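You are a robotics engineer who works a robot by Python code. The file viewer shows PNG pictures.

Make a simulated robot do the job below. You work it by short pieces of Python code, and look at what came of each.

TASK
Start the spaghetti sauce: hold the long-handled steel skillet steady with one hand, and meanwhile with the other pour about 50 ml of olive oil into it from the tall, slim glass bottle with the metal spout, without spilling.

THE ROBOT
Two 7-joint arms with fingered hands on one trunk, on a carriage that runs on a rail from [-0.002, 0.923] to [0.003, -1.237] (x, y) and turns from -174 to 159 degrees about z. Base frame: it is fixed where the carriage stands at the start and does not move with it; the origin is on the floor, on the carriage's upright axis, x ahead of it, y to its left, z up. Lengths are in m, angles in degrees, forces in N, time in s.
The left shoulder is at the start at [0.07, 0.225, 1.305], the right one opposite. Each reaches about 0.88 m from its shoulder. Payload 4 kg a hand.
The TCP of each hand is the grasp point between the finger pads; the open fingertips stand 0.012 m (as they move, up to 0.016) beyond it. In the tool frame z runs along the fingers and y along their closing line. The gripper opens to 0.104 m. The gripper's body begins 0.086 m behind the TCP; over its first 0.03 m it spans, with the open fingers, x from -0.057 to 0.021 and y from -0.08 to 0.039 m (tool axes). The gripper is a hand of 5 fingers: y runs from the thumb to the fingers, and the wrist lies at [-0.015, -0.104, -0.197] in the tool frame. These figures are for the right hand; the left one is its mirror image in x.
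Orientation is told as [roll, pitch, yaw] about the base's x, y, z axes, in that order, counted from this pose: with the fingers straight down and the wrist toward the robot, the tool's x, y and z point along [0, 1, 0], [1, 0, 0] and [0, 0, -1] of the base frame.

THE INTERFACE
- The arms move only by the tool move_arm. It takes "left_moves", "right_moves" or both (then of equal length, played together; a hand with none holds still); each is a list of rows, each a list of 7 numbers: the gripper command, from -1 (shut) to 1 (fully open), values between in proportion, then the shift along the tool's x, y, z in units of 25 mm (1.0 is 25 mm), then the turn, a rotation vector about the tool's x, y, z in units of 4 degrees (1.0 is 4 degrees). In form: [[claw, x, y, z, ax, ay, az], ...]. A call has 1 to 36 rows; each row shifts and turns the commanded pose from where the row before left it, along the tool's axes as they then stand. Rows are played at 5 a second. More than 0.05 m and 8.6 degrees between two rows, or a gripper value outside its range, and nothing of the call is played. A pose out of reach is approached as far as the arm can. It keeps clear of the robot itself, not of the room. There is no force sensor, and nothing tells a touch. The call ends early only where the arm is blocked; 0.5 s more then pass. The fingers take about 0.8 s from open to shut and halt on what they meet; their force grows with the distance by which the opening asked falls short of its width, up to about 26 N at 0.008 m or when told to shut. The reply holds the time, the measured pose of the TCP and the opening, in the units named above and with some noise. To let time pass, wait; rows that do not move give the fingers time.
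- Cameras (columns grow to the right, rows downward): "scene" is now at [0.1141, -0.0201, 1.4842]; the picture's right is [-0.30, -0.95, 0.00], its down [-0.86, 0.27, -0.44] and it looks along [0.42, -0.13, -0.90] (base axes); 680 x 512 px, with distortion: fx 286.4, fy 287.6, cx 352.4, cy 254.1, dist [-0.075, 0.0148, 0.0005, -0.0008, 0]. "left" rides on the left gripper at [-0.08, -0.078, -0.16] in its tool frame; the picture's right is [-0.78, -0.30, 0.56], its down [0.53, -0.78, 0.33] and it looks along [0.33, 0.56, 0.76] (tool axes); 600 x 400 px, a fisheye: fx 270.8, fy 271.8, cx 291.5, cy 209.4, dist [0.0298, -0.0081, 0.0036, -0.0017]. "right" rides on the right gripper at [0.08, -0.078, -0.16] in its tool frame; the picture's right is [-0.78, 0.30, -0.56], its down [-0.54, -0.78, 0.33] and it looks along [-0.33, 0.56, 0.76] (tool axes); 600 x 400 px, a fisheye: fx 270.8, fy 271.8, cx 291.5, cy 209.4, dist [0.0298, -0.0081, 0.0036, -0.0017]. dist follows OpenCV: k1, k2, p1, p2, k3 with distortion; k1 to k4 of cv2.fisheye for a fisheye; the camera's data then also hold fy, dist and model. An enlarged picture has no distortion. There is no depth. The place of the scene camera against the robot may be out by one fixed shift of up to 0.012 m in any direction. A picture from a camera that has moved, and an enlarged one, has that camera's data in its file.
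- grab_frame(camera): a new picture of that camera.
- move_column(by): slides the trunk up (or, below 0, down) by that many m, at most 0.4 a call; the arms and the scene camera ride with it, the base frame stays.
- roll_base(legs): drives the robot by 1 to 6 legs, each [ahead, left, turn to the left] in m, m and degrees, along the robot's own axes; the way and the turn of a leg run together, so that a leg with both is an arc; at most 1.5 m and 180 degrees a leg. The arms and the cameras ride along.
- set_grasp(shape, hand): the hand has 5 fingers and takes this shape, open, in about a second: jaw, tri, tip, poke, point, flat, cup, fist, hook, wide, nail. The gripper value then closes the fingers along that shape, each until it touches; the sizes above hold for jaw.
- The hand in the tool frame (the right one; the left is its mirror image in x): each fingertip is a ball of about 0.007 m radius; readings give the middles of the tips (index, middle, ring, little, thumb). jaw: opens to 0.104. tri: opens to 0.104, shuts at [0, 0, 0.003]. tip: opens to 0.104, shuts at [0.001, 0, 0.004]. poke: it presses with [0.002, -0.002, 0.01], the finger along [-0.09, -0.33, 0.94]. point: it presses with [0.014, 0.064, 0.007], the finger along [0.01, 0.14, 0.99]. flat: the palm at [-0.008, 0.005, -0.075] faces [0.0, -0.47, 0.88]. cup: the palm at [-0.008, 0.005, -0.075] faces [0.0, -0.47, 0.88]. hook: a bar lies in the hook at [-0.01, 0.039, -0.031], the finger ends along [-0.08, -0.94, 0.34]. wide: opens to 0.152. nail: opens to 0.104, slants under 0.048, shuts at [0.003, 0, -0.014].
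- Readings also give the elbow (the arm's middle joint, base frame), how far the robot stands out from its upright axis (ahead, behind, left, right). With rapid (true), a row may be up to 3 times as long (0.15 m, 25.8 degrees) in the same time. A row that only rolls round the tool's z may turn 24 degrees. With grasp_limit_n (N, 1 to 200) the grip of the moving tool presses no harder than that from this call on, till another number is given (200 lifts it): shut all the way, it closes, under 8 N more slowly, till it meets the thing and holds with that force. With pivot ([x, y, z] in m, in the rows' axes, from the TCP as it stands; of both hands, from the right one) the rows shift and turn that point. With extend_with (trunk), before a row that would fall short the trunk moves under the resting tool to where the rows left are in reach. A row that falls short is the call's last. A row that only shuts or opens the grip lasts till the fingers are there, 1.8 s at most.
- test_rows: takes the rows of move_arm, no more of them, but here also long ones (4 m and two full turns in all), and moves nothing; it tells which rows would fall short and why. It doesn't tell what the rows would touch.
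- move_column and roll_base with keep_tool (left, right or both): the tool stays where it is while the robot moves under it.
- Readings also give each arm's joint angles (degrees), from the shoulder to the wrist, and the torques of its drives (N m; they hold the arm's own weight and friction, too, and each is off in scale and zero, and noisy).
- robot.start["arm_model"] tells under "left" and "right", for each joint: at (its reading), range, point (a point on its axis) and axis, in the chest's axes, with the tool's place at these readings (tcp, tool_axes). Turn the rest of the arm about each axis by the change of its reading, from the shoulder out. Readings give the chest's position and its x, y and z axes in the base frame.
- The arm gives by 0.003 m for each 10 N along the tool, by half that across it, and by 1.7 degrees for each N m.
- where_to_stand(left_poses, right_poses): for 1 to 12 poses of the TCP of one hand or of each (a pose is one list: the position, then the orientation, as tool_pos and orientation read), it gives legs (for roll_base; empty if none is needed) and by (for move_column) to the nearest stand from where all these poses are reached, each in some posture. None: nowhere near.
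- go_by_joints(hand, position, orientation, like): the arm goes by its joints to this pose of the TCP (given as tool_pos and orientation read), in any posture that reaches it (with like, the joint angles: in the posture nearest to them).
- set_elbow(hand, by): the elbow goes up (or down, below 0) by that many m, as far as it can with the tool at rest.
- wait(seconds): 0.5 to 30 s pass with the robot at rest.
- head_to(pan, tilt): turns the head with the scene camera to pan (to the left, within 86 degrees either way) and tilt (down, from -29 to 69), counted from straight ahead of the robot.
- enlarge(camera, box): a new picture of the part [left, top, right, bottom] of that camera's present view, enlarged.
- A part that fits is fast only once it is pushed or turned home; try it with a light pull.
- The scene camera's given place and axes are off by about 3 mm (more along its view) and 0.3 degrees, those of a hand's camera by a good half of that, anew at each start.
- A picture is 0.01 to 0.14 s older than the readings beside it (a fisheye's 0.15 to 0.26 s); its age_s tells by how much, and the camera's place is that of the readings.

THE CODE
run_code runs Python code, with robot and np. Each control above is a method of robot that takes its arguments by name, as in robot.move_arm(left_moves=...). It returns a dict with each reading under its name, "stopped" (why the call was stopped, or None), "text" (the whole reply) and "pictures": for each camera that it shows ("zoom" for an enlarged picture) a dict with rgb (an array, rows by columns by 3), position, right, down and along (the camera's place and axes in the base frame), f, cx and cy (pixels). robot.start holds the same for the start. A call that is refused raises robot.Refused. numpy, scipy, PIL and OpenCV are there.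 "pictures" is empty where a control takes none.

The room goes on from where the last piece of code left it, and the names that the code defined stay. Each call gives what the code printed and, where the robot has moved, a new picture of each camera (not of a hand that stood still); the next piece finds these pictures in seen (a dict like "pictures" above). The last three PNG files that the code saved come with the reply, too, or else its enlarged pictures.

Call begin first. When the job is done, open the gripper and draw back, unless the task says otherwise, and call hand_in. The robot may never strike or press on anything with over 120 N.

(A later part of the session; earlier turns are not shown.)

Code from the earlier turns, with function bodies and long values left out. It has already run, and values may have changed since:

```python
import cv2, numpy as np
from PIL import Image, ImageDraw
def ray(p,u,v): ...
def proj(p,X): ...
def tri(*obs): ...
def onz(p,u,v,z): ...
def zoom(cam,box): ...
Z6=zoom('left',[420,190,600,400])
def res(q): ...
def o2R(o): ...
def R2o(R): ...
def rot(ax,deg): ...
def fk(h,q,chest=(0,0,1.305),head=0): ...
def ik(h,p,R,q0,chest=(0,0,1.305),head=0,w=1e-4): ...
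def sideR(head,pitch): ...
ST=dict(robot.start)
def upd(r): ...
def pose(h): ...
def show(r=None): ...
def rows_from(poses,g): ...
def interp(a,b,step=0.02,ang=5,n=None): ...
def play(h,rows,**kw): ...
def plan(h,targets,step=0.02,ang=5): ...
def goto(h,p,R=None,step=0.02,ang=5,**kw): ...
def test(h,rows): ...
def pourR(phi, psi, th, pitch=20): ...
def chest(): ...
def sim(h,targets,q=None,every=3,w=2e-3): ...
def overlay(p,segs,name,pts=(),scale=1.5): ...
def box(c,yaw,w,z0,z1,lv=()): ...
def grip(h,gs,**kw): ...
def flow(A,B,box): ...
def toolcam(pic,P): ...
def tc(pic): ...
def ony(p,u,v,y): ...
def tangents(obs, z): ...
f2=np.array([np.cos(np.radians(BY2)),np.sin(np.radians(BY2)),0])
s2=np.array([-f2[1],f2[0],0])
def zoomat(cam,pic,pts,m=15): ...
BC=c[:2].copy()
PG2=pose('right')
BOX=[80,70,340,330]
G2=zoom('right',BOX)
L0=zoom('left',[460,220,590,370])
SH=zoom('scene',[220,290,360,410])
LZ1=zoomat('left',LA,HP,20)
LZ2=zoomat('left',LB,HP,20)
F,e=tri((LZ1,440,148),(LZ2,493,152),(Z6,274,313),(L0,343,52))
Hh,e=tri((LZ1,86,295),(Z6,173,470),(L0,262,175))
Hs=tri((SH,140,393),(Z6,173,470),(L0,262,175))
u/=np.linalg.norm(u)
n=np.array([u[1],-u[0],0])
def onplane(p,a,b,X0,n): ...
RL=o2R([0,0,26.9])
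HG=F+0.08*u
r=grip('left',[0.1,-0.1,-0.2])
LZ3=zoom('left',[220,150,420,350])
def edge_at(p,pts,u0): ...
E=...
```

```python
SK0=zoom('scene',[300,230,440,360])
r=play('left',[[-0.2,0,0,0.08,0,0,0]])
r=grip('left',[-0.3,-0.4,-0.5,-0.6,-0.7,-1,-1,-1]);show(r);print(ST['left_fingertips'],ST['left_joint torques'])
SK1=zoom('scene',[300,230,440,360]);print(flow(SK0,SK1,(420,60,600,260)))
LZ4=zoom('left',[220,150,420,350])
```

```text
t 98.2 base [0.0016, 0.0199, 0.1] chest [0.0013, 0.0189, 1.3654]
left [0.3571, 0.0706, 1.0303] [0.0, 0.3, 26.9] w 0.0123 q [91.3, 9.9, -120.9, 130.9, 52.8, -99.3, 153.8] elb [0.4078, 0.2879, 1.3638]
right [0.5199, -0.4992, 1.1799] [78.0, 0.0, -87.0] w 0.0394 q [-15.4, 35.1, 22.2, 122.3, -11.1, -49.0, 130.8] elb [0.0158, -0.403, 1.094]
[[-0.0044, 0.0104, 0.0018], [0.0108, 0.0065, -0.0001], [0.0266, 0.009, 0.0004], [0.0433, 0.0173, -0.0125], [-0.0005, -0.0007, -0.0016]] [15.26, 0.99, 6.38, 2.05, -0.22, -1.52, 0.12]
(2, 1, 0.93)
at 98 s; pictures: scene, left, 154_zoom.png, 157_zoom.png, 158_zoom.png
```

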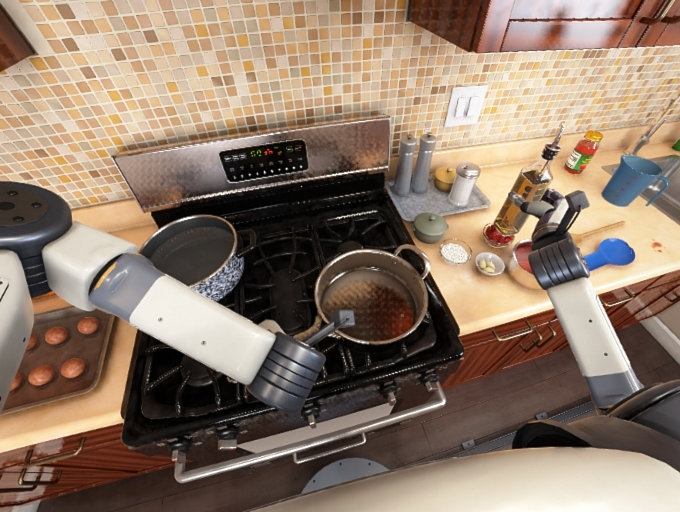

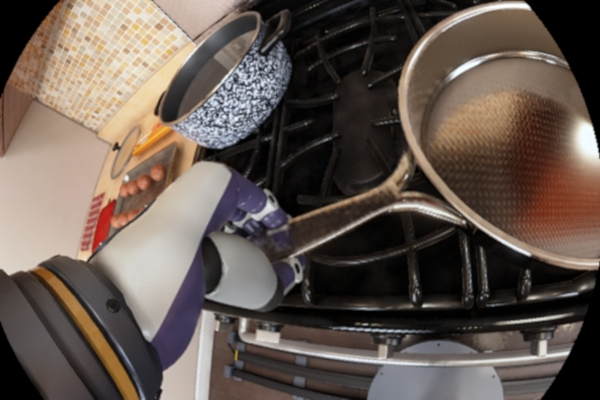

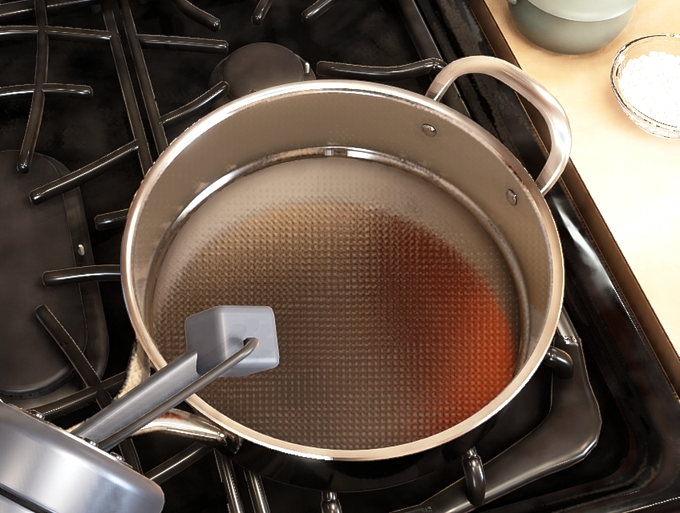

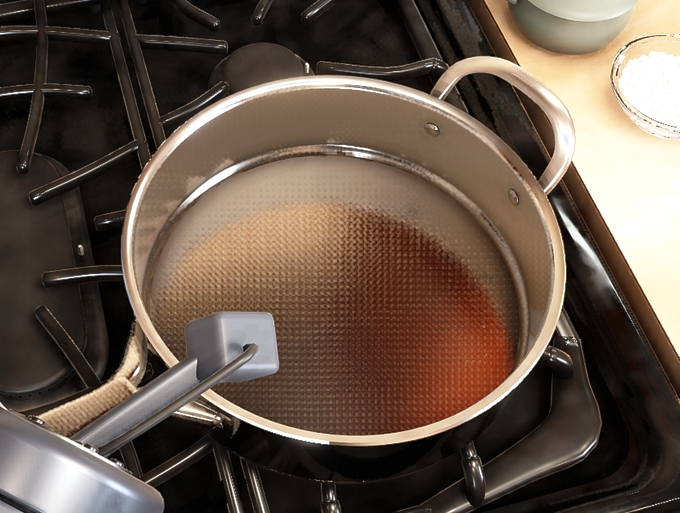

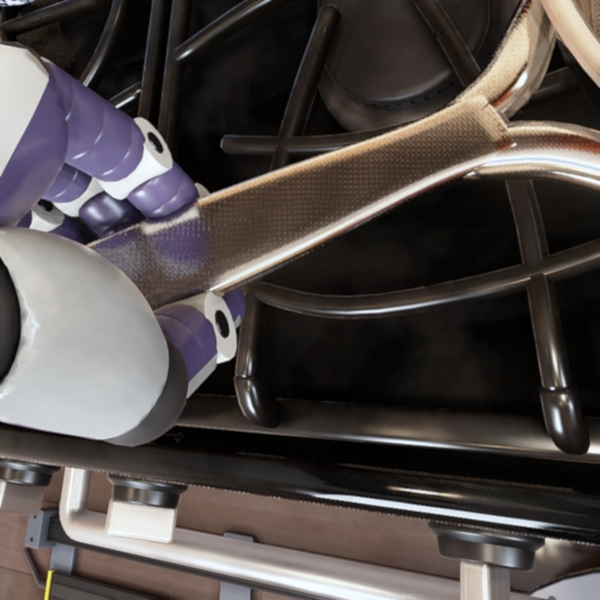

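```python
F0=onplane(LZ3,510,175,F,n);F1=onplane(LZ4,497,125,F,n);print(F0,F1)
print(onplane(LZ3,510,175,F,u),onplane(LZ4,497,125,F,u))
for i in range(5):
    r=play('left',[[-1,0.03,0,0.12,0,0,0]])
    Zx=zoom('scene',[300,230,440,360])
    print(ST['left_tool_pos'],ST['left_gripper_width'],ST['left_joint torques'],flow(SK0,Zx,(270,425,400,475)),flow(SK0,Zx,(420,60,600,260)))
LZ5=zoom('left',[220,150,420,350]);print(ST['left_fingertips'])
```

```text
[0.3942 0.001  1.0038] [ 0.396  -0.0026  1.0298]
[ 0.3078 -0.0435  1.2378] [ 0.3261 -0.0342  1.1851]
[0.3568, 0.0734, 1.0271] 0.0103 [14.12, -1.3, 6.11, 1.68, -1.19, -0.74, 0.06] (6, -13, 0.96) (2, 1, 0.94)
[0.3577, 0.0728, 1.0259] 0.0104 [14.22, -0.09, 6.26, 1.6, -1.28, -0.66, -0.02] (5, -12, 0.97) (2, 1, 0.93)
[0.3567, 0.0738, 1.0214] 0.0103 [15.44, -1.06, 6.24, 2.8, -0.7, -0.92, -0.02] (6, -10, 0.96) (4, 1, 0.92)
[0.3564, 0.0736, 1.0193] 0.0103 [14.72, -0.53, 5.63, 2.44, -1.09, -0.81, 0.04] (3, -9, 0.97) (3, 1, 0.92)
[0.3553, 0.075, 1.0163] 0.0097 [15.25, -0.85, 6.44, 2.44, -1.11, -0.93, 0.03] (2, -7, 0.98) (3, 1, 0.93)
[[-0.0072, 0.0095, 0.0022], [0.0111, 0.005, 0.0004], [0.0271, 0.0076, 0.0002], [0.0414, 0.0164, -0.0131], [-0.0016, 0.0004, -0.0012]]
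at 102 s; pictures: scene, left, 167_zoom.png, 169_zoom.png, 170_zoom.png
```

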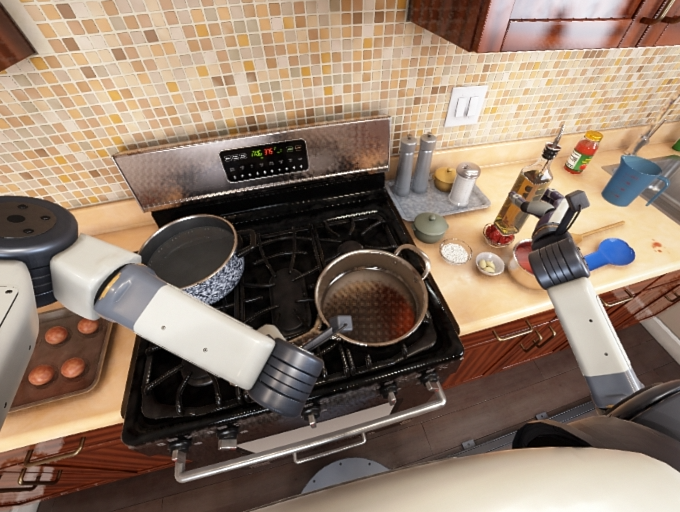

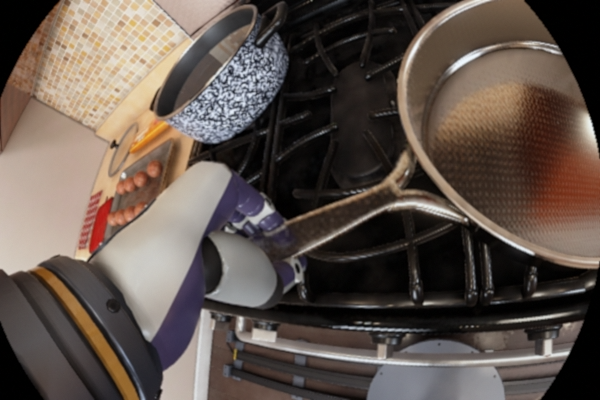

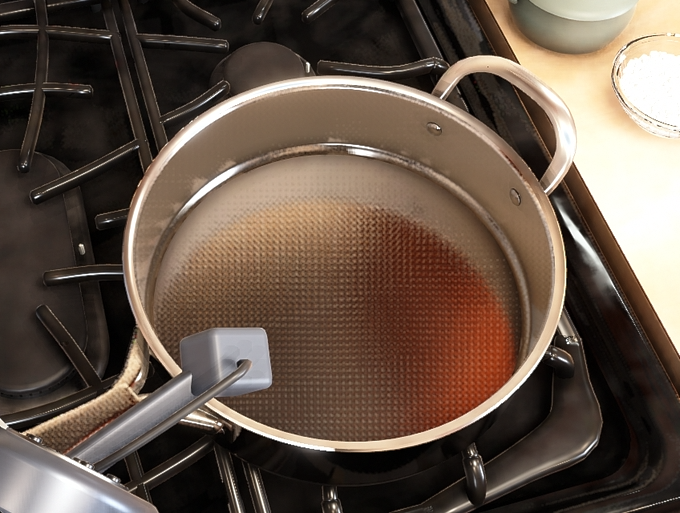

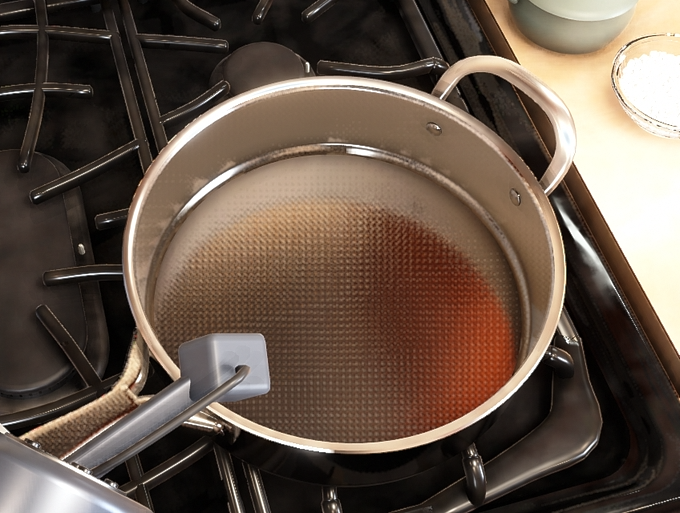

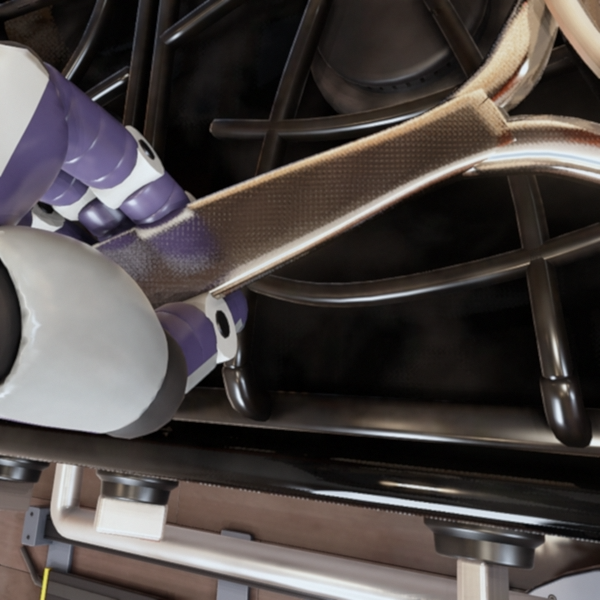

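```python
for i in range(4):
    r=play('left',[[-1,0.02,-0.015,0.12,0,0,0]])
    Zx=zoom('scene',[300,230,440,360])
    print(ST['left_tool_pos'],ST['left_gripper_width'],ST['left_joint torques'],flow(SK0,Zx,(270,425,400,475)),flow(SK0,Zx,(420,60,600,260)),flow(SK0,Zx,(150,80,300,190)))
LZ5=zoom('left',[220,150,420,350]);print(ST['left_fingertips'])
```

```text
[0.3548, 0.0743, 1.0122] 0.0058 [14.05, -1.38, 5.45, 2.66, -0.74, -1.06, 0.03] (12, -13, 0.97) (7, -1, 0.85) (3, -5, 0.94)
[0.3552, 0.0754, 1.0093] 0.0034 [13.54, -1.21, 6.09, 3.02, -0.46, -1.36, 0.1] (7, -10, 0.97) (6, 0, 0.88) (2, -4, 0.94)
[0.3533, 0.0745, 1.0078] 0.0033 [14.66, -0.88, 6.24, 1.66, -1.12, -0.64, -0.06] (7, -9, 0.97) (6, 0, 0.88) (4, -4, 0.96)
[0.353, 0.0752, 1.0051] 0.0035 [14.82, -0.59, 6.14, 1.86, -0.78, -0.91, -0.06] (7, -7, 0.99) (6, 0, 0.88) (4, -4, 0.97)
[[-0.0073, 0.0045, 0.0021], [0.0089, 0.0055, 0.001], [0.027, 0.0054, 0.0005], [0.042, 0.0157, -0.0125], [0.0011, 0.0043, -0.0005]]
at 105 s; pictures: scene, left, 177_zoom.png, 179_zoom.png, 180_zoom.png
```

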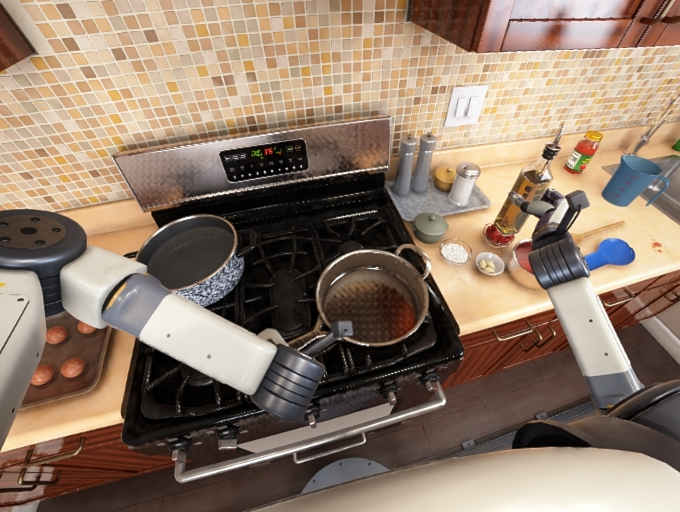

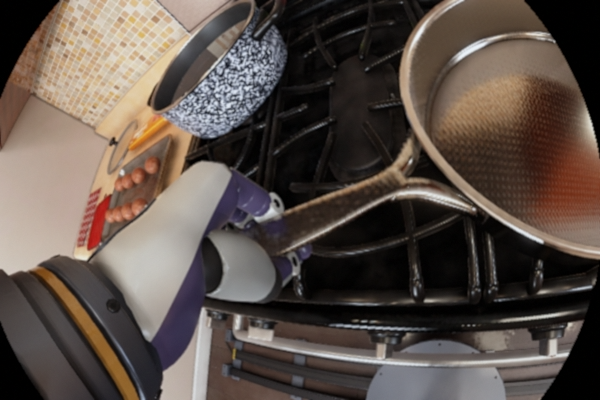

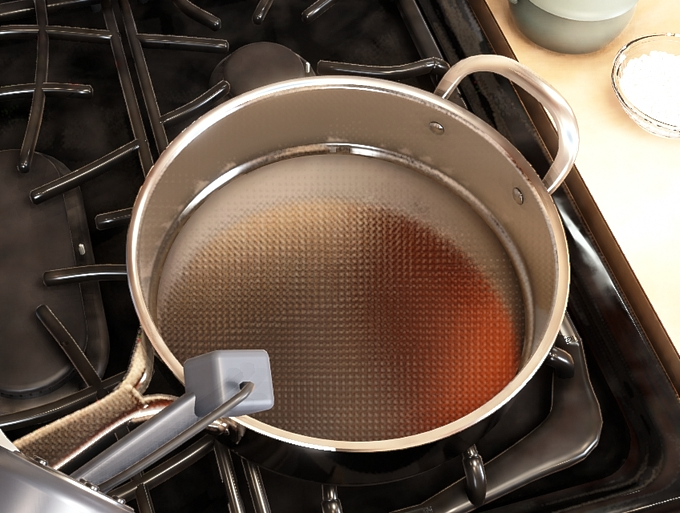

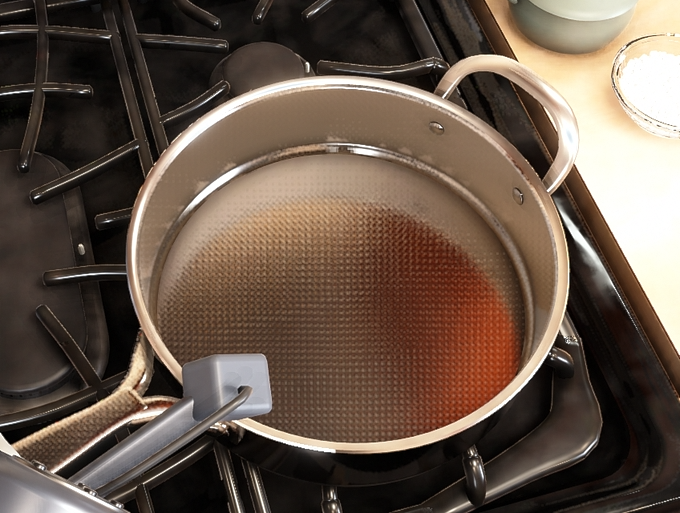

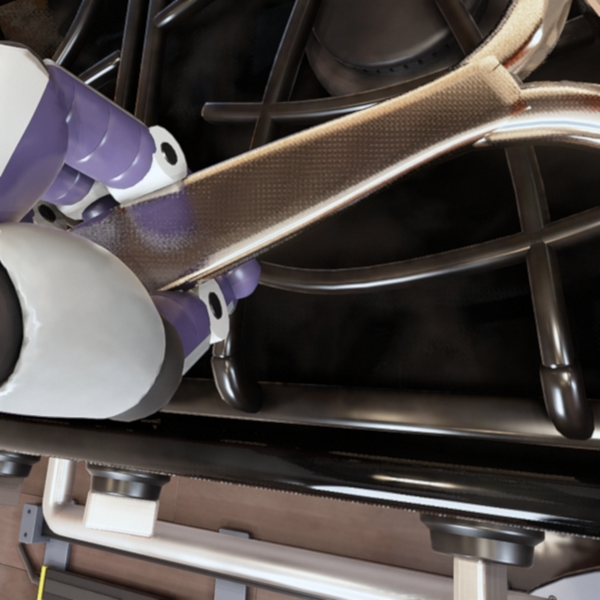

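```python
for i in range(3):
    r=play('left',[[-1,0.02,0,0.12,0,0,0]])
    Zx=zoom('scene',[300,230,440,360])
    print(ST['left_tool_pos'],ST['left_gripper_width'],ST['left_joint torques'],flow(SK0,Zx,(270,425,400,475)),flow(SK0,Zx,(420,60,600,260)),flow(SK0,Zx,(150,80,300,190)))
r=grip('left',[-0.9,-0.85,-0.8,-0.7,-0.6,-0.5,-0.4,-0.2,0,0.1]);print(ST['left_fingertips'],ST['left_joint torques'])
SK2=zoom('scene',[300,230,440,360]);print(flow(SK0,SK2,(270,425,400,475)),flow(SK0,SK2,(420,60,600,260)),flow(SK0,SK2,(150,80,300,190)))
LY1=zoom('left',[220,120,420,320])
r=goto('left',pose('left')[0]*[1,1,0]+[0,0,1.10],RL,0.012,3);show(r)
LY2=zoom('left',[240,150,440,350])
```

```text
[0.3546, 0.076, 1.0016] 0.0032 [14.27, -0.33, 5.83, 2.1, -0.79, -1.1, 0.01] (6, -5, 0.98) (5, 0, 0.89) (5, -4, 0.97)
[0.3528, 0.0781, 0.998] 0.0025 [12.26, -1.27, 4.86, 2.43, -0.29, -0.75, 0.07] (3, -4, 0.98) (4, 1, 0.9) (4, -2, 0.98)
[0.3522, 0.078, 0.9952] 0.0021 [13.01, -1.16, 4.59, 3.17, -0.1, -0.35, -0.03] (3, -4, 0.97) (5, 1, 0.9) (3, -1, 0.97)
[[-0.0064, 0.0352, 0.0036], [0.0112, 0.0364, 0.0042], [0.0269, 0.0368, -0.0007], [0.0435, 0.0376, -0.0139], [-0.0001, -0.0358, 0.0027]] [13.07, -0.17, 4.81, 2.44, -0.39, -0.73, 0.03]
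(4, -4, 0.98) (4, 1, 0.9) (4, -2, 0.98)
t 114.0 base [0.0016, 0.0199, 0.1] chest [0.0009, 0.0174, 1.3642]
left [0.352, 0.0782, 1.1011] [0.1, 0.0, 27.0] w 0.0572 q [98.5, 13.3, -111.5, 137.0, 63.6, -103.3, 151.4] elb [0.4009, 0.3051, 1.4072]
right [0.5191, -0.4986, 1.1803] [78.0, -0.1, -87.0] w 0.04 q [-15.4, 35.2, 22.1, 122.3, -11.1, -49.0, 130.8] elb [0.0156, -0.4096, 1.0972]
at 114 s; pictures: scene, left, 189_zoom.png, 190_zoom.png, 192_zoom.png
```

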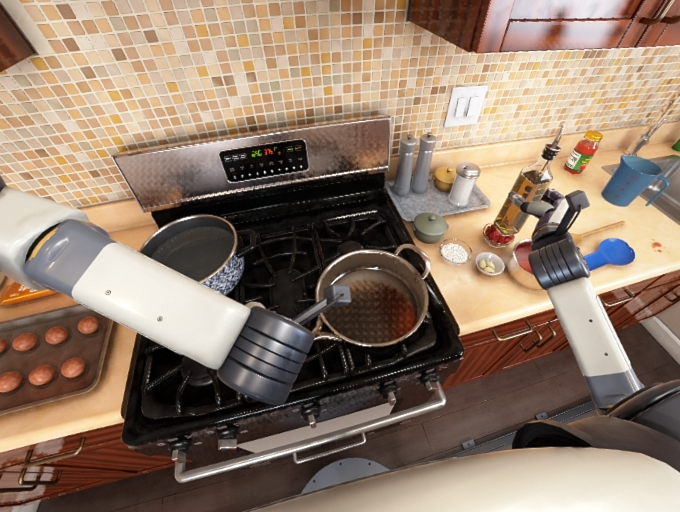

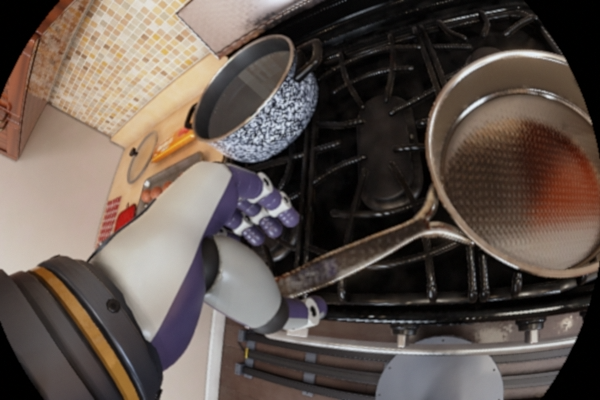

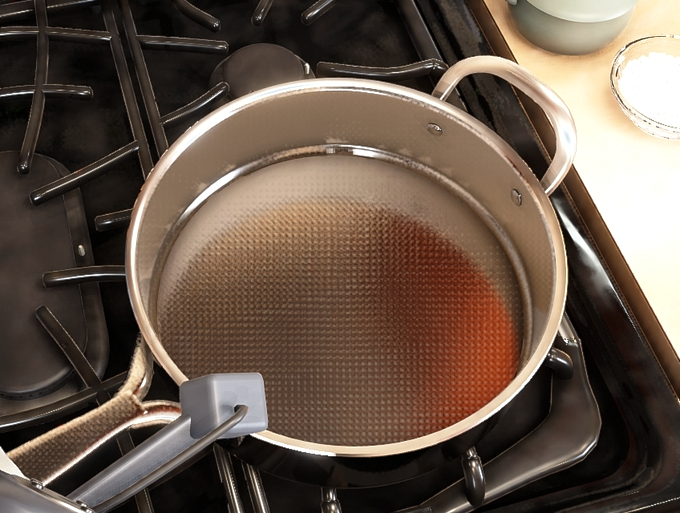

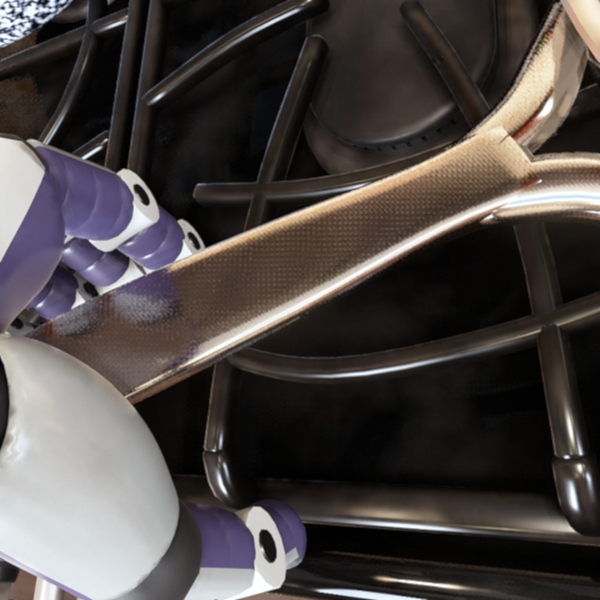

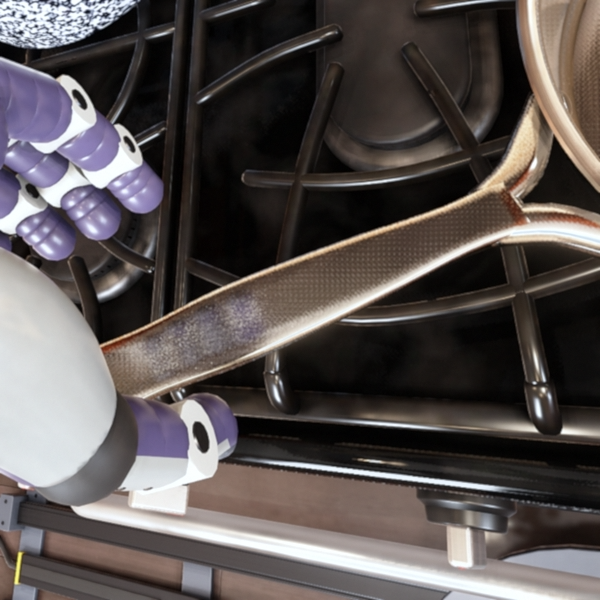

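```python
def edge_line(p,pts,u0):
    out=[]
    for z in(1.02,1.04):
        P=np.array([onz(p,a,b,z)-F for a,b in pts]);U=P@u;N=P@n
        out.append(np.polyval(np.polyfit(U,N,2),u0))
    return np.array(out)
E1=([(60,314),(160,268),(260,228),(380,182),(450,150)],[(135,403),(230,355),(330,298),(430,241)])
E2=([(130,333),(200,298),(260,272),(340,240),(440,208)],[(170,391),(260,357),(340,315),(430,268)])
for u0 in(0.04,0.06,0.08,0.095,0.11):
    o=[]
    for k in(0,1):
        a=edge_line(LY1,E1[k],u0);b=edge_line(LY2,E2[k],u0)
        t=(b[0]-a[0])/((a[1]-a[0])-(b[1]-b[0]));o.append((round(a[0]+t*(a[1]-a[0]),4),round(1.02+0.02*t,4)))
    print(u0,o)
print('fork',tri((LY1,520,150),(LY2,515,203)))
```

```text
0.04 [(np.float64(0.0128), np.float64(1.0251)), (np.float64(-0.0071), np.float64(1.0195))]
0.06 [(np.float64(0.0148), np.float64(1.0297)), (np.float64(-0.0093), np.float64(1.0255))]
0.08 [(np.float64(0.0155), np.float64(1.0358)), (np.float64(-0.0104), np.float64(1.0305))]
0.095 [(np.float64(0.015), np.float64(1.0415)), (np.float64(-0.0105), np.float64(1.0335))]
0.11 [(np.float64(0.0137), np.float64(1.0482)), (np.float64(-0.01), np.float64(1.0361))]
fork (array([ 0.3949, -0.0036,  1.0201]), array([0.0005, 0.0005]))
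at 114 s; pictures: none, as the robot has not moved
```

```python
RL2=o2R([0,0,26.9])@rot([0,1,0],7)
HG=F+0.08*u+0.0022*n;HG[2]=1.0378
r=goto('left',HG+[0,0,0.012],RL2,0.012,3)
r=goto('left',HG,RL2,0.005,3)
r=grip('left',[-0.1,-0.25]);p,R=pose('left');print(p-HG)
if np.abs(p-HG).max()>0.001: r=goto('left',HG,RL2,0.005,3);p,R=pose('left');print(p-HG)
for t in ST['left_fingertips']:
    X=p+R@np.array(t);print(round((X-F)@u,4),round((X-F)@n,4),round(X[2],4))
SK3=zoom('scene',[300,230,440,360]);LY3=zoom('left',[220,150,420,350])
r=grip('left',[-0.35,-0.45,-0.55,-0.7,-1,-1],grasp_limit_n=8);show(r);print(ST['left_fingertips'],ST['left_joint torques'])
SK4=zoom('scene',[300,230,440,360]);print(flow(SK3,SK4,(270,425,400,475)),flow(SK3,SK4,(420,60,600,260)))
LY4=zoom('left',[220,150,420,350]);print(flow(LY3,LY4,(440,130,580,230)))
Image.fromarray(LY3['rgb']).save('a.png');Image.fromarray(LY4['rgb']).save('b.png')
```

```text
[-0.0009 -0.0008 -0.0007]
0.0743 0.0255 1.0324
0.091 0.0279 1.0345
0.1069 0.0288 1.0394
0.1207 0.0321 1.0549
0.0803 -0.0238 1.0341
t 119.6 base [0.0016, 0.02, 0.1] chest [0.0009, 0.0173, 1.3641]
left [0.359, 0.0719, 1.0372] [7.1, 0.1, 26.5] w 0.0259 q [93.1, 7.4, -119.1, 127.2, 60.8, -100.7, 148.1] elb [0.4103, 0.2728, 1.3738]
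right [0.5191, -0.4986, 1.1802] [78.0, -0.1, -87.0] w 0.0394 q [-15.4, 35.0, 22.2, 122.3, -11.0, -49.0, 130.6] elb [0.0161, -0.4083, 1.0966]
[[-0.0061, 0.0191, 0.003], [0.0109, 0.0206, 0.0035], [0.0266, 0.0204, 0.0007], [0.0427, 0.0183, -0.013], [-0.0004, -0.0193, 0.0033]] [14.54, 0.89, 5.05, 1.77, -0.39, -0.87, 0.1]
(0, 0, 1.0) (0, 0, 1.0)
(-1, -1, 0.99)
at 120 s; pictures: scene, left, a.png, b.png
```

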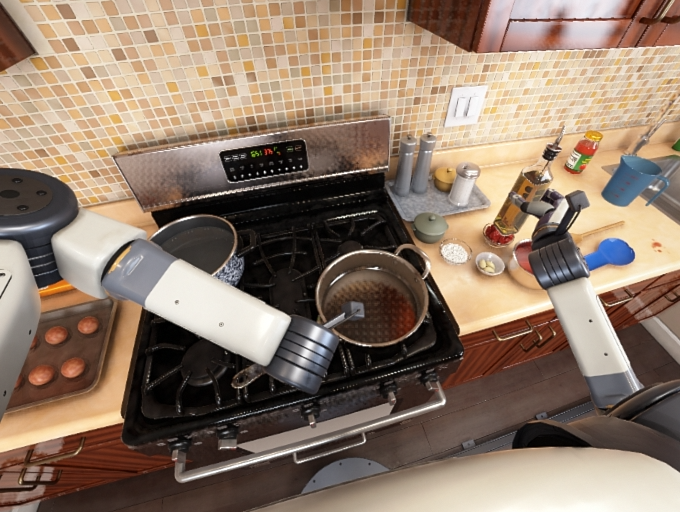

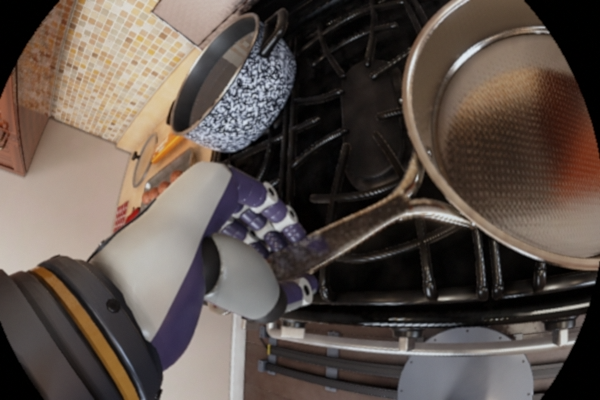

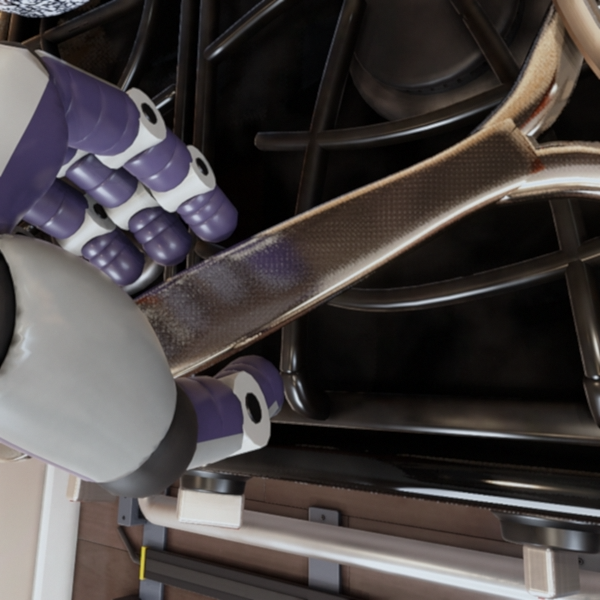

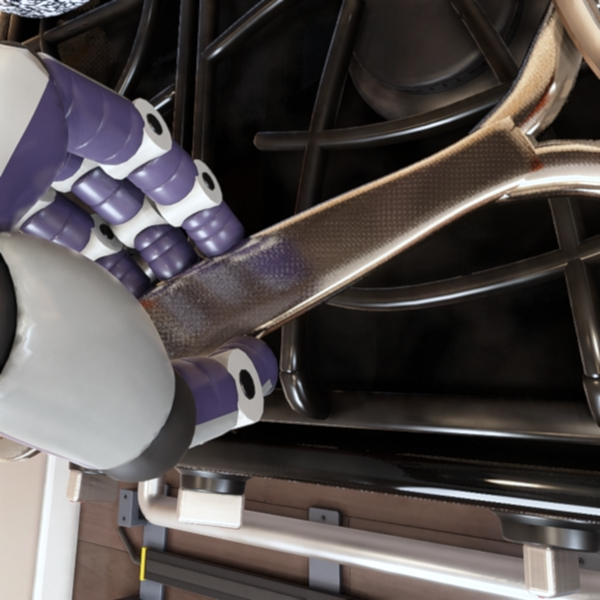

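```python
r=grip('left',[-1,-1,-1,-1],grasp_limit_n=14);r=upd(robot.wait(seconds=1.5));show(r);print(ST['left_fingertips'],ST['left_joint torques'],ST['right_fingertips'])
SK5=zoom('scene',[300,230,440,360]);print(flow(SK3,SK5,(270,425,400,475)),flow(SK3,SK5,(420,60,600,260)))
LY5=zoom('left',[220,150,420,350]);print(flow(LY3,LY5,(440,130,580,230)))
G3=zoom('right',BOX);print(flow(G2,G3,(200,180,280,270)))
```

```text
t 122.1 base [0.0016, 0.02, 0.1] chest [0.0009, 0.0172, 1.3641]
left [0.3591, 0.0718, 1.0371] [7.1, 0.1, 26.5] w 0.0243 q [93.1, 7.4, -119.1, 127.2, 60.8, -100.7, 148.1] elb [0.4103, 0.2728, 1.3738]
right [0.5191, -0.4987, 1.1801] [78.0, -0.1, -87.0] w 0.0394 q [-15.4, 35.0, 22.2, 122.3, -11.0, -49.0, 130.6] elb [0.0161, -0.4083, 1.0966]
[[-0.0061, 0.0184, 0.0032], [0.0109, 0.0206, 0.0035], [0.0282, 0.0198, 0.0003], [0.0417, 0.0166, -0.0125], [-0.0004, -0.0193, 0.0033]] [14.11, -0.4, 4.68, 1.08, -0.44, -1.02, -0.01] [[0.0052, 0.0313, 0.0044], [-0.0111, 0.0315, 0.0041], [-0.0289, 0.032, 0.0013], [-0.0441, 0.0294, -0.012], [0.0001, -0.027, 0.0034]]
(0, 0, 1.0) (0, 0, 1.0)
(-1, -1, 0.99)
(10, -7, 0.95)
at 122 s; pictures: scene, 205_zoom.png, 206_zoom.png, 207_zoom.png
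```

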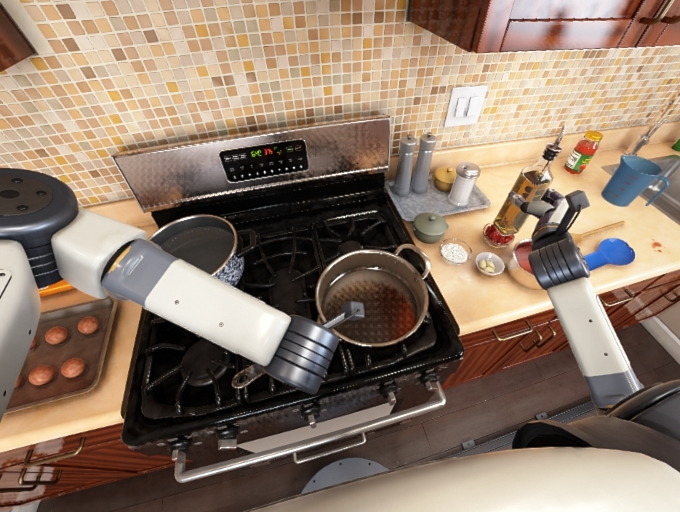

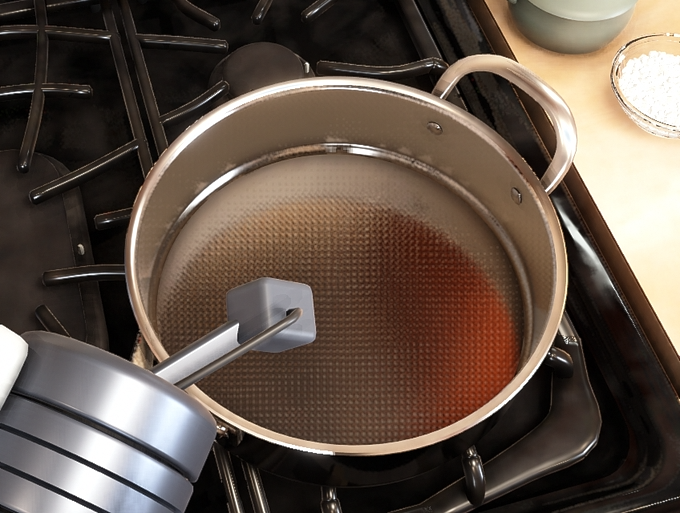

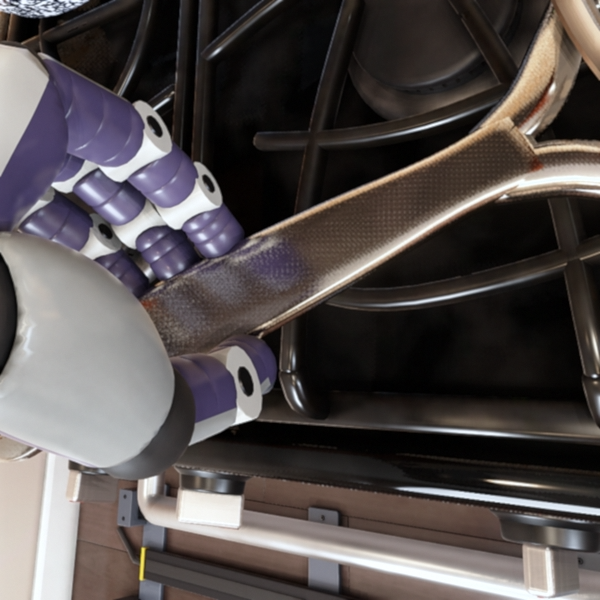

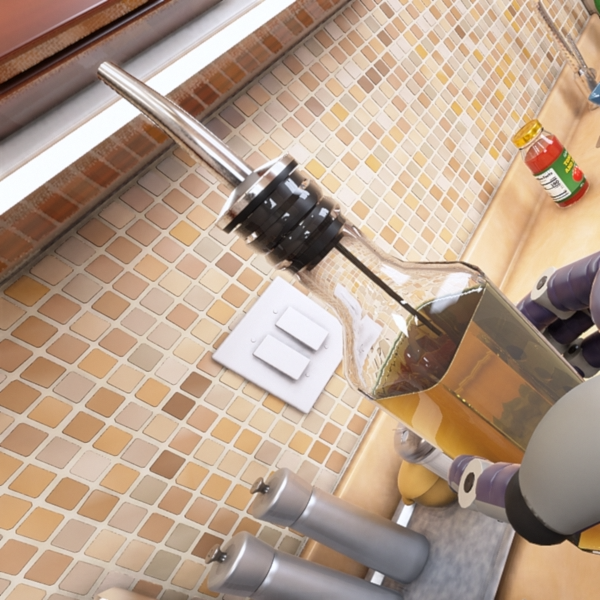

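```python
p,R=PG2
aT=R.T@np.array([0,0,1.]);fT=R.T@f2;sT=R.T@s2
baseT=R.T@(np.array([*BC,0.917])-p);tipT=R.T@(np.array([0.8035,-0.4286,1.184])-p);print(aT,baseT,tipT)
PAN=np.array([0.459,-0.137,1.011])
PHI,PSI=140,35
dphi=np.array([np.cos(np.radians(PHI)),np.sin(np.radians(PHI)),0])
def pp_(th):
    R=pourR(PHI,PSI,th,pitch=12)
    z=np.interp(th,[0,30,50,65,78,90,100,110,125],[1.345,1.30,1.225,1.16,1.12,1.09,1.07,1.055,1.045])
    back=np.interp(th,[0,30,50,65,125],[0.16,0.08,0.04,0.03,0.03])
    tip=PAN*[1,1,0]-back*dphi+[0,0,z]
    return tip-R@tipT,R
bp=[baseT+a*aT+0.0225*(i*fT+j*sT) for a in np.linspace(0,0.16,17) for i in(-1,0,1) for j in(-1,0,1)]+[baseT+a*aT+0.014*(i*fT+j*sT) for a in np.linspace(0.17,0.225,6) for i,j in((1,0),(-1,0),(0,1),(0,-1))]+[tipT]
bp=np.array(bp)
ang=np.radians(np.arange(0,360,4));obs=[PAN+0.127*np.array([np.cos(a),np.sin(a),0]) for a in ang]
obs+=[PAN+[r_*np.cos(a),r_*np.sin(a),0.034] for a in np.radians(np.arange(-85,-44,4)) for r_ in(0.14,0.155,0.17)];obs=np.array(obs)
hp=[(np.array([0.08,-0.078,-0.16]),0.03),(np.array([-0.015,-0.104,-0.197]),0.07),(np.array([0,-0.03,0]),0.012),(np.array([0,-0.05,-0.06]),0.025),(np.array([-0.043,0.03,-0.01]),0.012),(np.array([-0.015,-0.05,-0.13]),0.045)]
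ch,hd=chest();q=np.array(ST['right_joint angles'])
for th in(0,20,40,55,65,78,90,100,110,120):
    p,R=pp_(th);B=p+bp@R.T
    cb=np.linalg.norm(B[:,None]-obs[None],axis=2).min();chh=min(np.linalg.norm(obs-(p+R@c),axis=1).min()-r_ for c,r_ in hp)
    q,e=ik('right',p,R,q,ch,hd,w=1e-3)
    print(th,p.round(3),'bottle clr',round(cb,3),'low',B[:,2].min().round(3),'hand clr',round(chh,3),q.round(0),round(e,3),fk('right',q,ch,hd)[2][3].round(2))
ps=interp(pose('right'),pp_(0),0.025,6);print(len(ps))
rows=rows_from(ps+[pp_(t) for t in range(8,121,8)],-1);print(len(rows));test('right',rows)
```

```text
[ 0.9785 -0.0017 -0.2062] [-0.1045  0.0016  0.0163] [ 0.1576  0.0017 -0.0348]
0 [ 0.58  -0.238  1.184] bottle clr 0.034 low 1.078 hand clr 0.091 [ 36.  70. -50.  96. -18.  25. 169.] 0.016 [ 0.16 -0.52  1.27]
20 [ 0.582 -0.24   1.163] bottle clr 0.019 low 1.054 hand clr 0.089 [ 29.  68. -42.  97. -22.  22. 150.] 0.002 [ 0.15 -0.52  1.25]
40 [ 0.583 -0.241  1.138] bottle clr 0.032 low 1.039 hand clr 0.065 [ 19.  63. -31.  97. -26.  21. 131.] 0.002 [ 0.14 -0.51  1.22]
55 [ 0.587 -0.245  1.109] bottle clr 0.03 low 1.027 hand clr 0.032 [ 13.  57. -24.  95. -31.  23. 114.] 0.001 [ 0.13 -0.49  1.18]
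65 [ 0.593 -0.25   1.09 ] bottle clr 0.023 low 1.021 hand clr 0.011 [ 10.  52. -20.  93. -34.  26. 103.] 0.001 [ 0.13 -0.47  1.16]
78 [ 0.603 -0.257  1.084] bottle clr 0.023 low 1.036 hand clr 0.008 [  9.  48. -15.  90. -37.  30.  91.] 0.001 [ 0.13 -0.46  1.14]
90 [ 0.606 -0.26   1.088] bottle clr 0.021 low 1.061 hand clr 0.017 [  8.  45. -11.  91. -40.  32.  80.] 0.001 [ 0.13 -0.45  1.13]
100 [ 0.604 -0.259  1.096] bottle clr 0.02 low 1.06 hand clr 0.023 [  6.  43.  -8.  92. -43.  33.  72.] 0.001 [ 0.12 -0.44  1.12]
110 [ 0.599 -0.254  1.108] bottle clr 0.024 low 1.055 hand clr 0.031 [  5.  42.  -5.  95. -45.  34.  64.] 0.0 [ 0.11 -0.43  1.11]
120 [ 0.59  -0.247  1.127] bottle clr 0.035 low 1.048 hand clr 0.045 [  3.  41.  -3. 100. -48.  34.  57.] 0.0 [ 0.1  -0.43  1.11]
15
29
every row is in reach
right fingertips at the last pose, as now bent (base frame): [[0.592, -0.22, 1.145], [0.6, -0.231, 1.155], [0.606, -0.242, 1.165], [0.602, -0.257, 1.179], [0.591, -0.264, 1.107]]
at 122 s; pictures: scene
```

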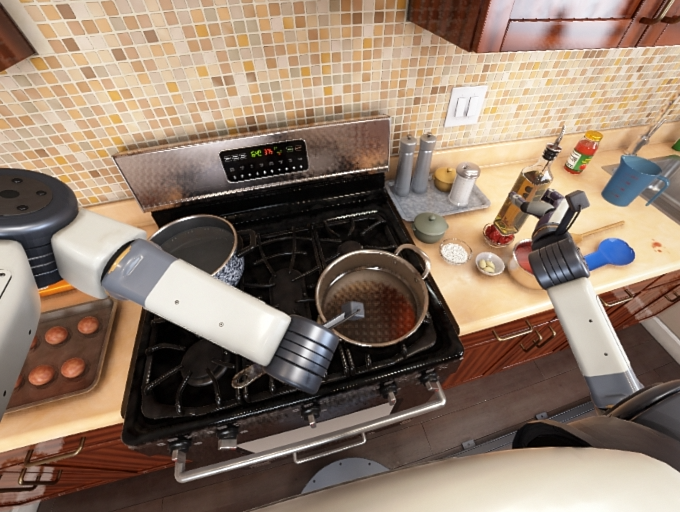

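```python
def pp_(th):
    R=pourR(PHI,PSI,th,pitch=12)
    z=np.interp(th,[0,30,50,65,78,90,100,110,125],[1.365,1.325,1.25,1.187,1.143,1.108,1.085,1.066,1.05])
    back=np.interp(th,[0,30,50,65,125],[0.17,0.09,0.05,0.038,0.038])
    tip=PAN*[1,1,0]-back*dphi+[0,0,z]
    return tip-R@tipT,R
for th in(0,20,40,55,65,78,90,100,110,120):
    p,R=pp_(th);B=p+bp@R.T
    print(th,round(np.linalg.norm(B[:,None]-obs[None],axis=2).min(),3),round(min(np.linalg.norm(obs-(p+R@c),axis=1).min()-r_ for c,r_ in hp),3),end=' | ')
print()
r=goto('right',*pp_(0),0.015,4,grasp_limit_n=200);show(r);print(ST['right_fingertips'],ST['left_fingertips'])
r=upd(robot.wait(seconds=1.5))
G4=zoom('right',BOX);print(flow(G3,G4,(210,175,290,265)))
LB=[190,150,340,300]
M0=zoom('right',LB)
SB=zoom('scene',[400,110,540,260])
```

```text
0 0.053 0.112 | 20 0.038 0.114 | 40 0.054 0.09 | 55 0.054 0.058 | 65 0.047 0.038 | 78 0.043 0.032 | 90 0.037 0.035 | 100 0.034 0.04 | 110 0.034 0.044 | 120 0.041 0.047 | 
t 126.8 base [0.0016, 0.02, 0.1] chest [0.0011, 0.0177, 1.3646]
left [0.3593, 0.0721, 1.0372] [7.1, 0.1, 26.5] w 0.0239 q [93.0, 7.3, -119.1, 127.2, 60.8, -100.8, 148.1] elb [0.4103, 0.2728, 1.3738]
right [0.5864, -0.2457, 1.203] [78.1, 0.2, -4.8] w 0.0394 q [52.9, 73.5, -67.4, 95.3, -8.5, 26.1, 164.9] elb [0.1684, -0.5238, 1.305]
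[[0.0054, 0.0308, 0.0042], [-0.0112, 0.0304, 0.0045], [-0.0289, 0.032, 0.0013], [-0.043, 0.0316, -0.0116], [-0.0012, -0.0264, 0.0031]] [[-0.0058, 0.0182, 0.0042], [0.0109, 0.0206, 0.0035], [0.0269, 0.0209, -0.0003], [0.0417, 0.0166, -0.0125], [-0.0004, -0.0193, 0.0033]]
(0, 1, 0.87)
at 128 s; pictures: scene, right, 213_zoom.png, 214_zoom.png, 215_zoom.png
```

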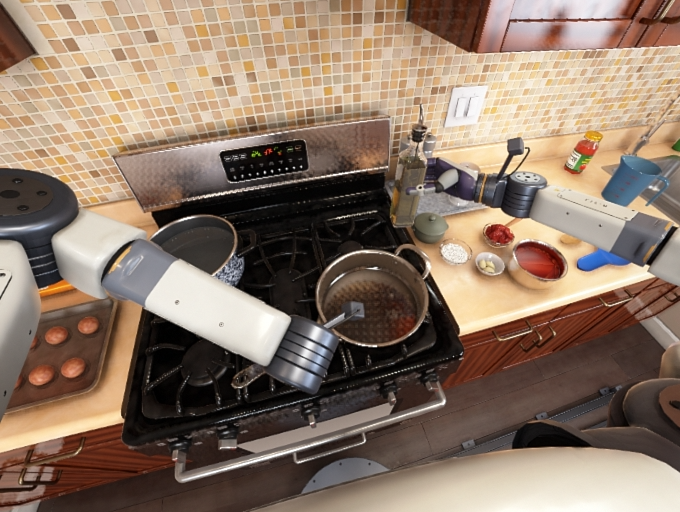

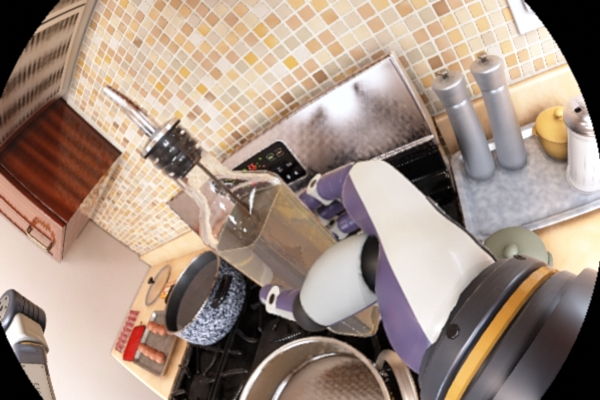

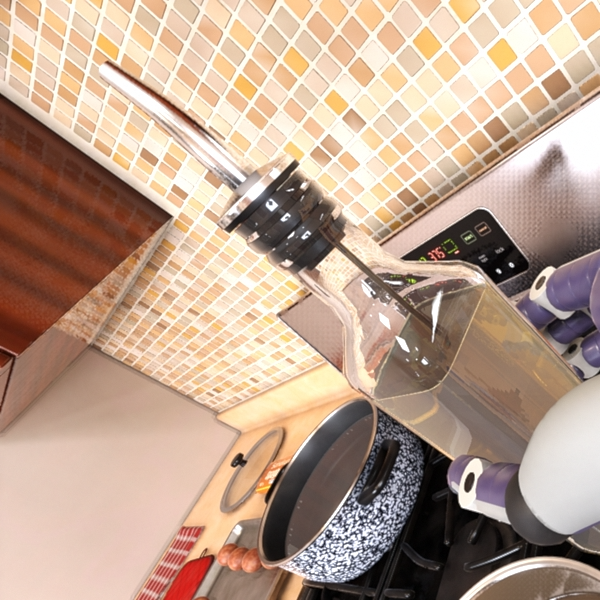

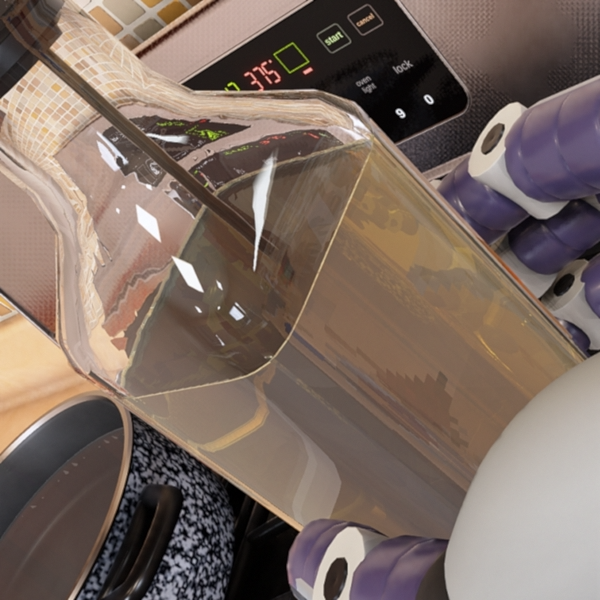

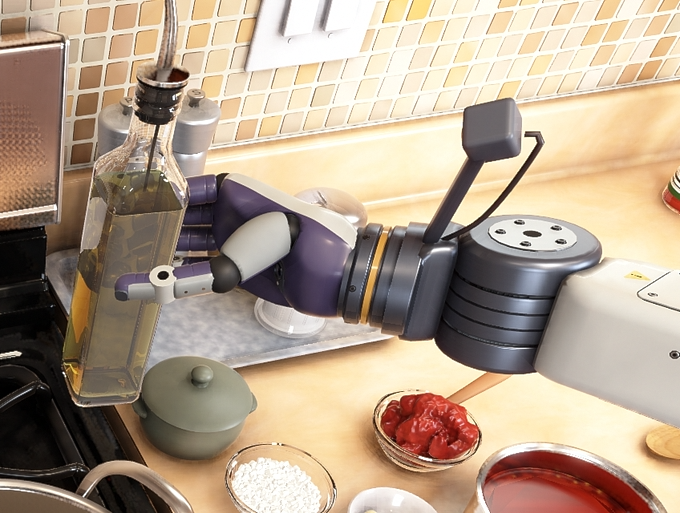

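```python
def level(pic,near,left):
    c=tc(pic);o=[]
    for pts,N,d in((near,fT,-0.021),(left,sT,0.021)):
        for a,b in pts:
            X=onplane(c,a,b,baseT+d*N,N)-baseT;o.append([X@aT,X@fT,X@sT])
    return np.array(o)
L_0=level(M0,[(372,141),(335,235),(292,333)],[(268,368),(200,385),(132,398)]);print(L_0)
TH=0
def arc(t0,t1,step):
    nn=max(1,int(np.ceil(abs(t1-t0)/step)));return [pp_(t) for t in np.linspace(t0,t1,nn+1)]
r=goto('right',*pp_(0),0.01,2)
r=play('right',rows_from(arc(0,60,4),-1));show(r);print(pp_(60)[0],R2o(pp_(60)[1]),ST['right_fingertips'])
G5=zoom('right',BOX);print(flow(G4,G5,(210,175,290,265)))
r=upd(robot.wait(seconds=2))
G6=zoom('right',BOX);print(flow(G5,G6,(210,175,290,265)))
SB=zoom('scene',[310,190,490,350])
```

```text
[[ 0.1502 -0.021  -0.0239]
 [ 0.1496 -0.021  -0.0046]
 [ 0.1496 -0.021   0.0135]
 [ 0.1518 -0.0225  0.021 ]
 [ 0.1511 -0.005   0.021 ]
 [ 0.1513  0.0144  0.021 ]]
t 132.3 base [0.0016, 0.02, 0.1] chest [0.0011, 0.0176, 1.3646]
left [0.3593, 0.0721, 1.0372] [7.1, 0.1, 26.5] w 0.0239 q [93.0, 7.4, -119.1, 127.2, 60.8, -100.7, 148.1] elb [0.4103, 0.2728, 1.3738]
right [0.5982, -0.2516, 1.1268] [33.3, -45.3, 14.4] w 0.0391 q [21.3, 63.5, -35.3, 94.8, -10.3, 21.4, 95.3] elb [0.1455, -0.5044, 1.2178]
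[ 0.5975 -0.2531  1.1255] [ 33.1879 -45.1866  14.4704] [[0.0054, 0.0308, 0.0042], [-0.0115, 0.0312, 0.0043], [-0.0277, 0.0291, 0.0014], [-0.0428, 0.0302, -0.0123], [0.0003, -0.0271, 0.0031]]
(5, -6, 0.8)
(-2, 5, 0.98)
at 134 s; pictures: scene, right, 219_zoom.png, 221_zoom.png, 222_zoom.png
```

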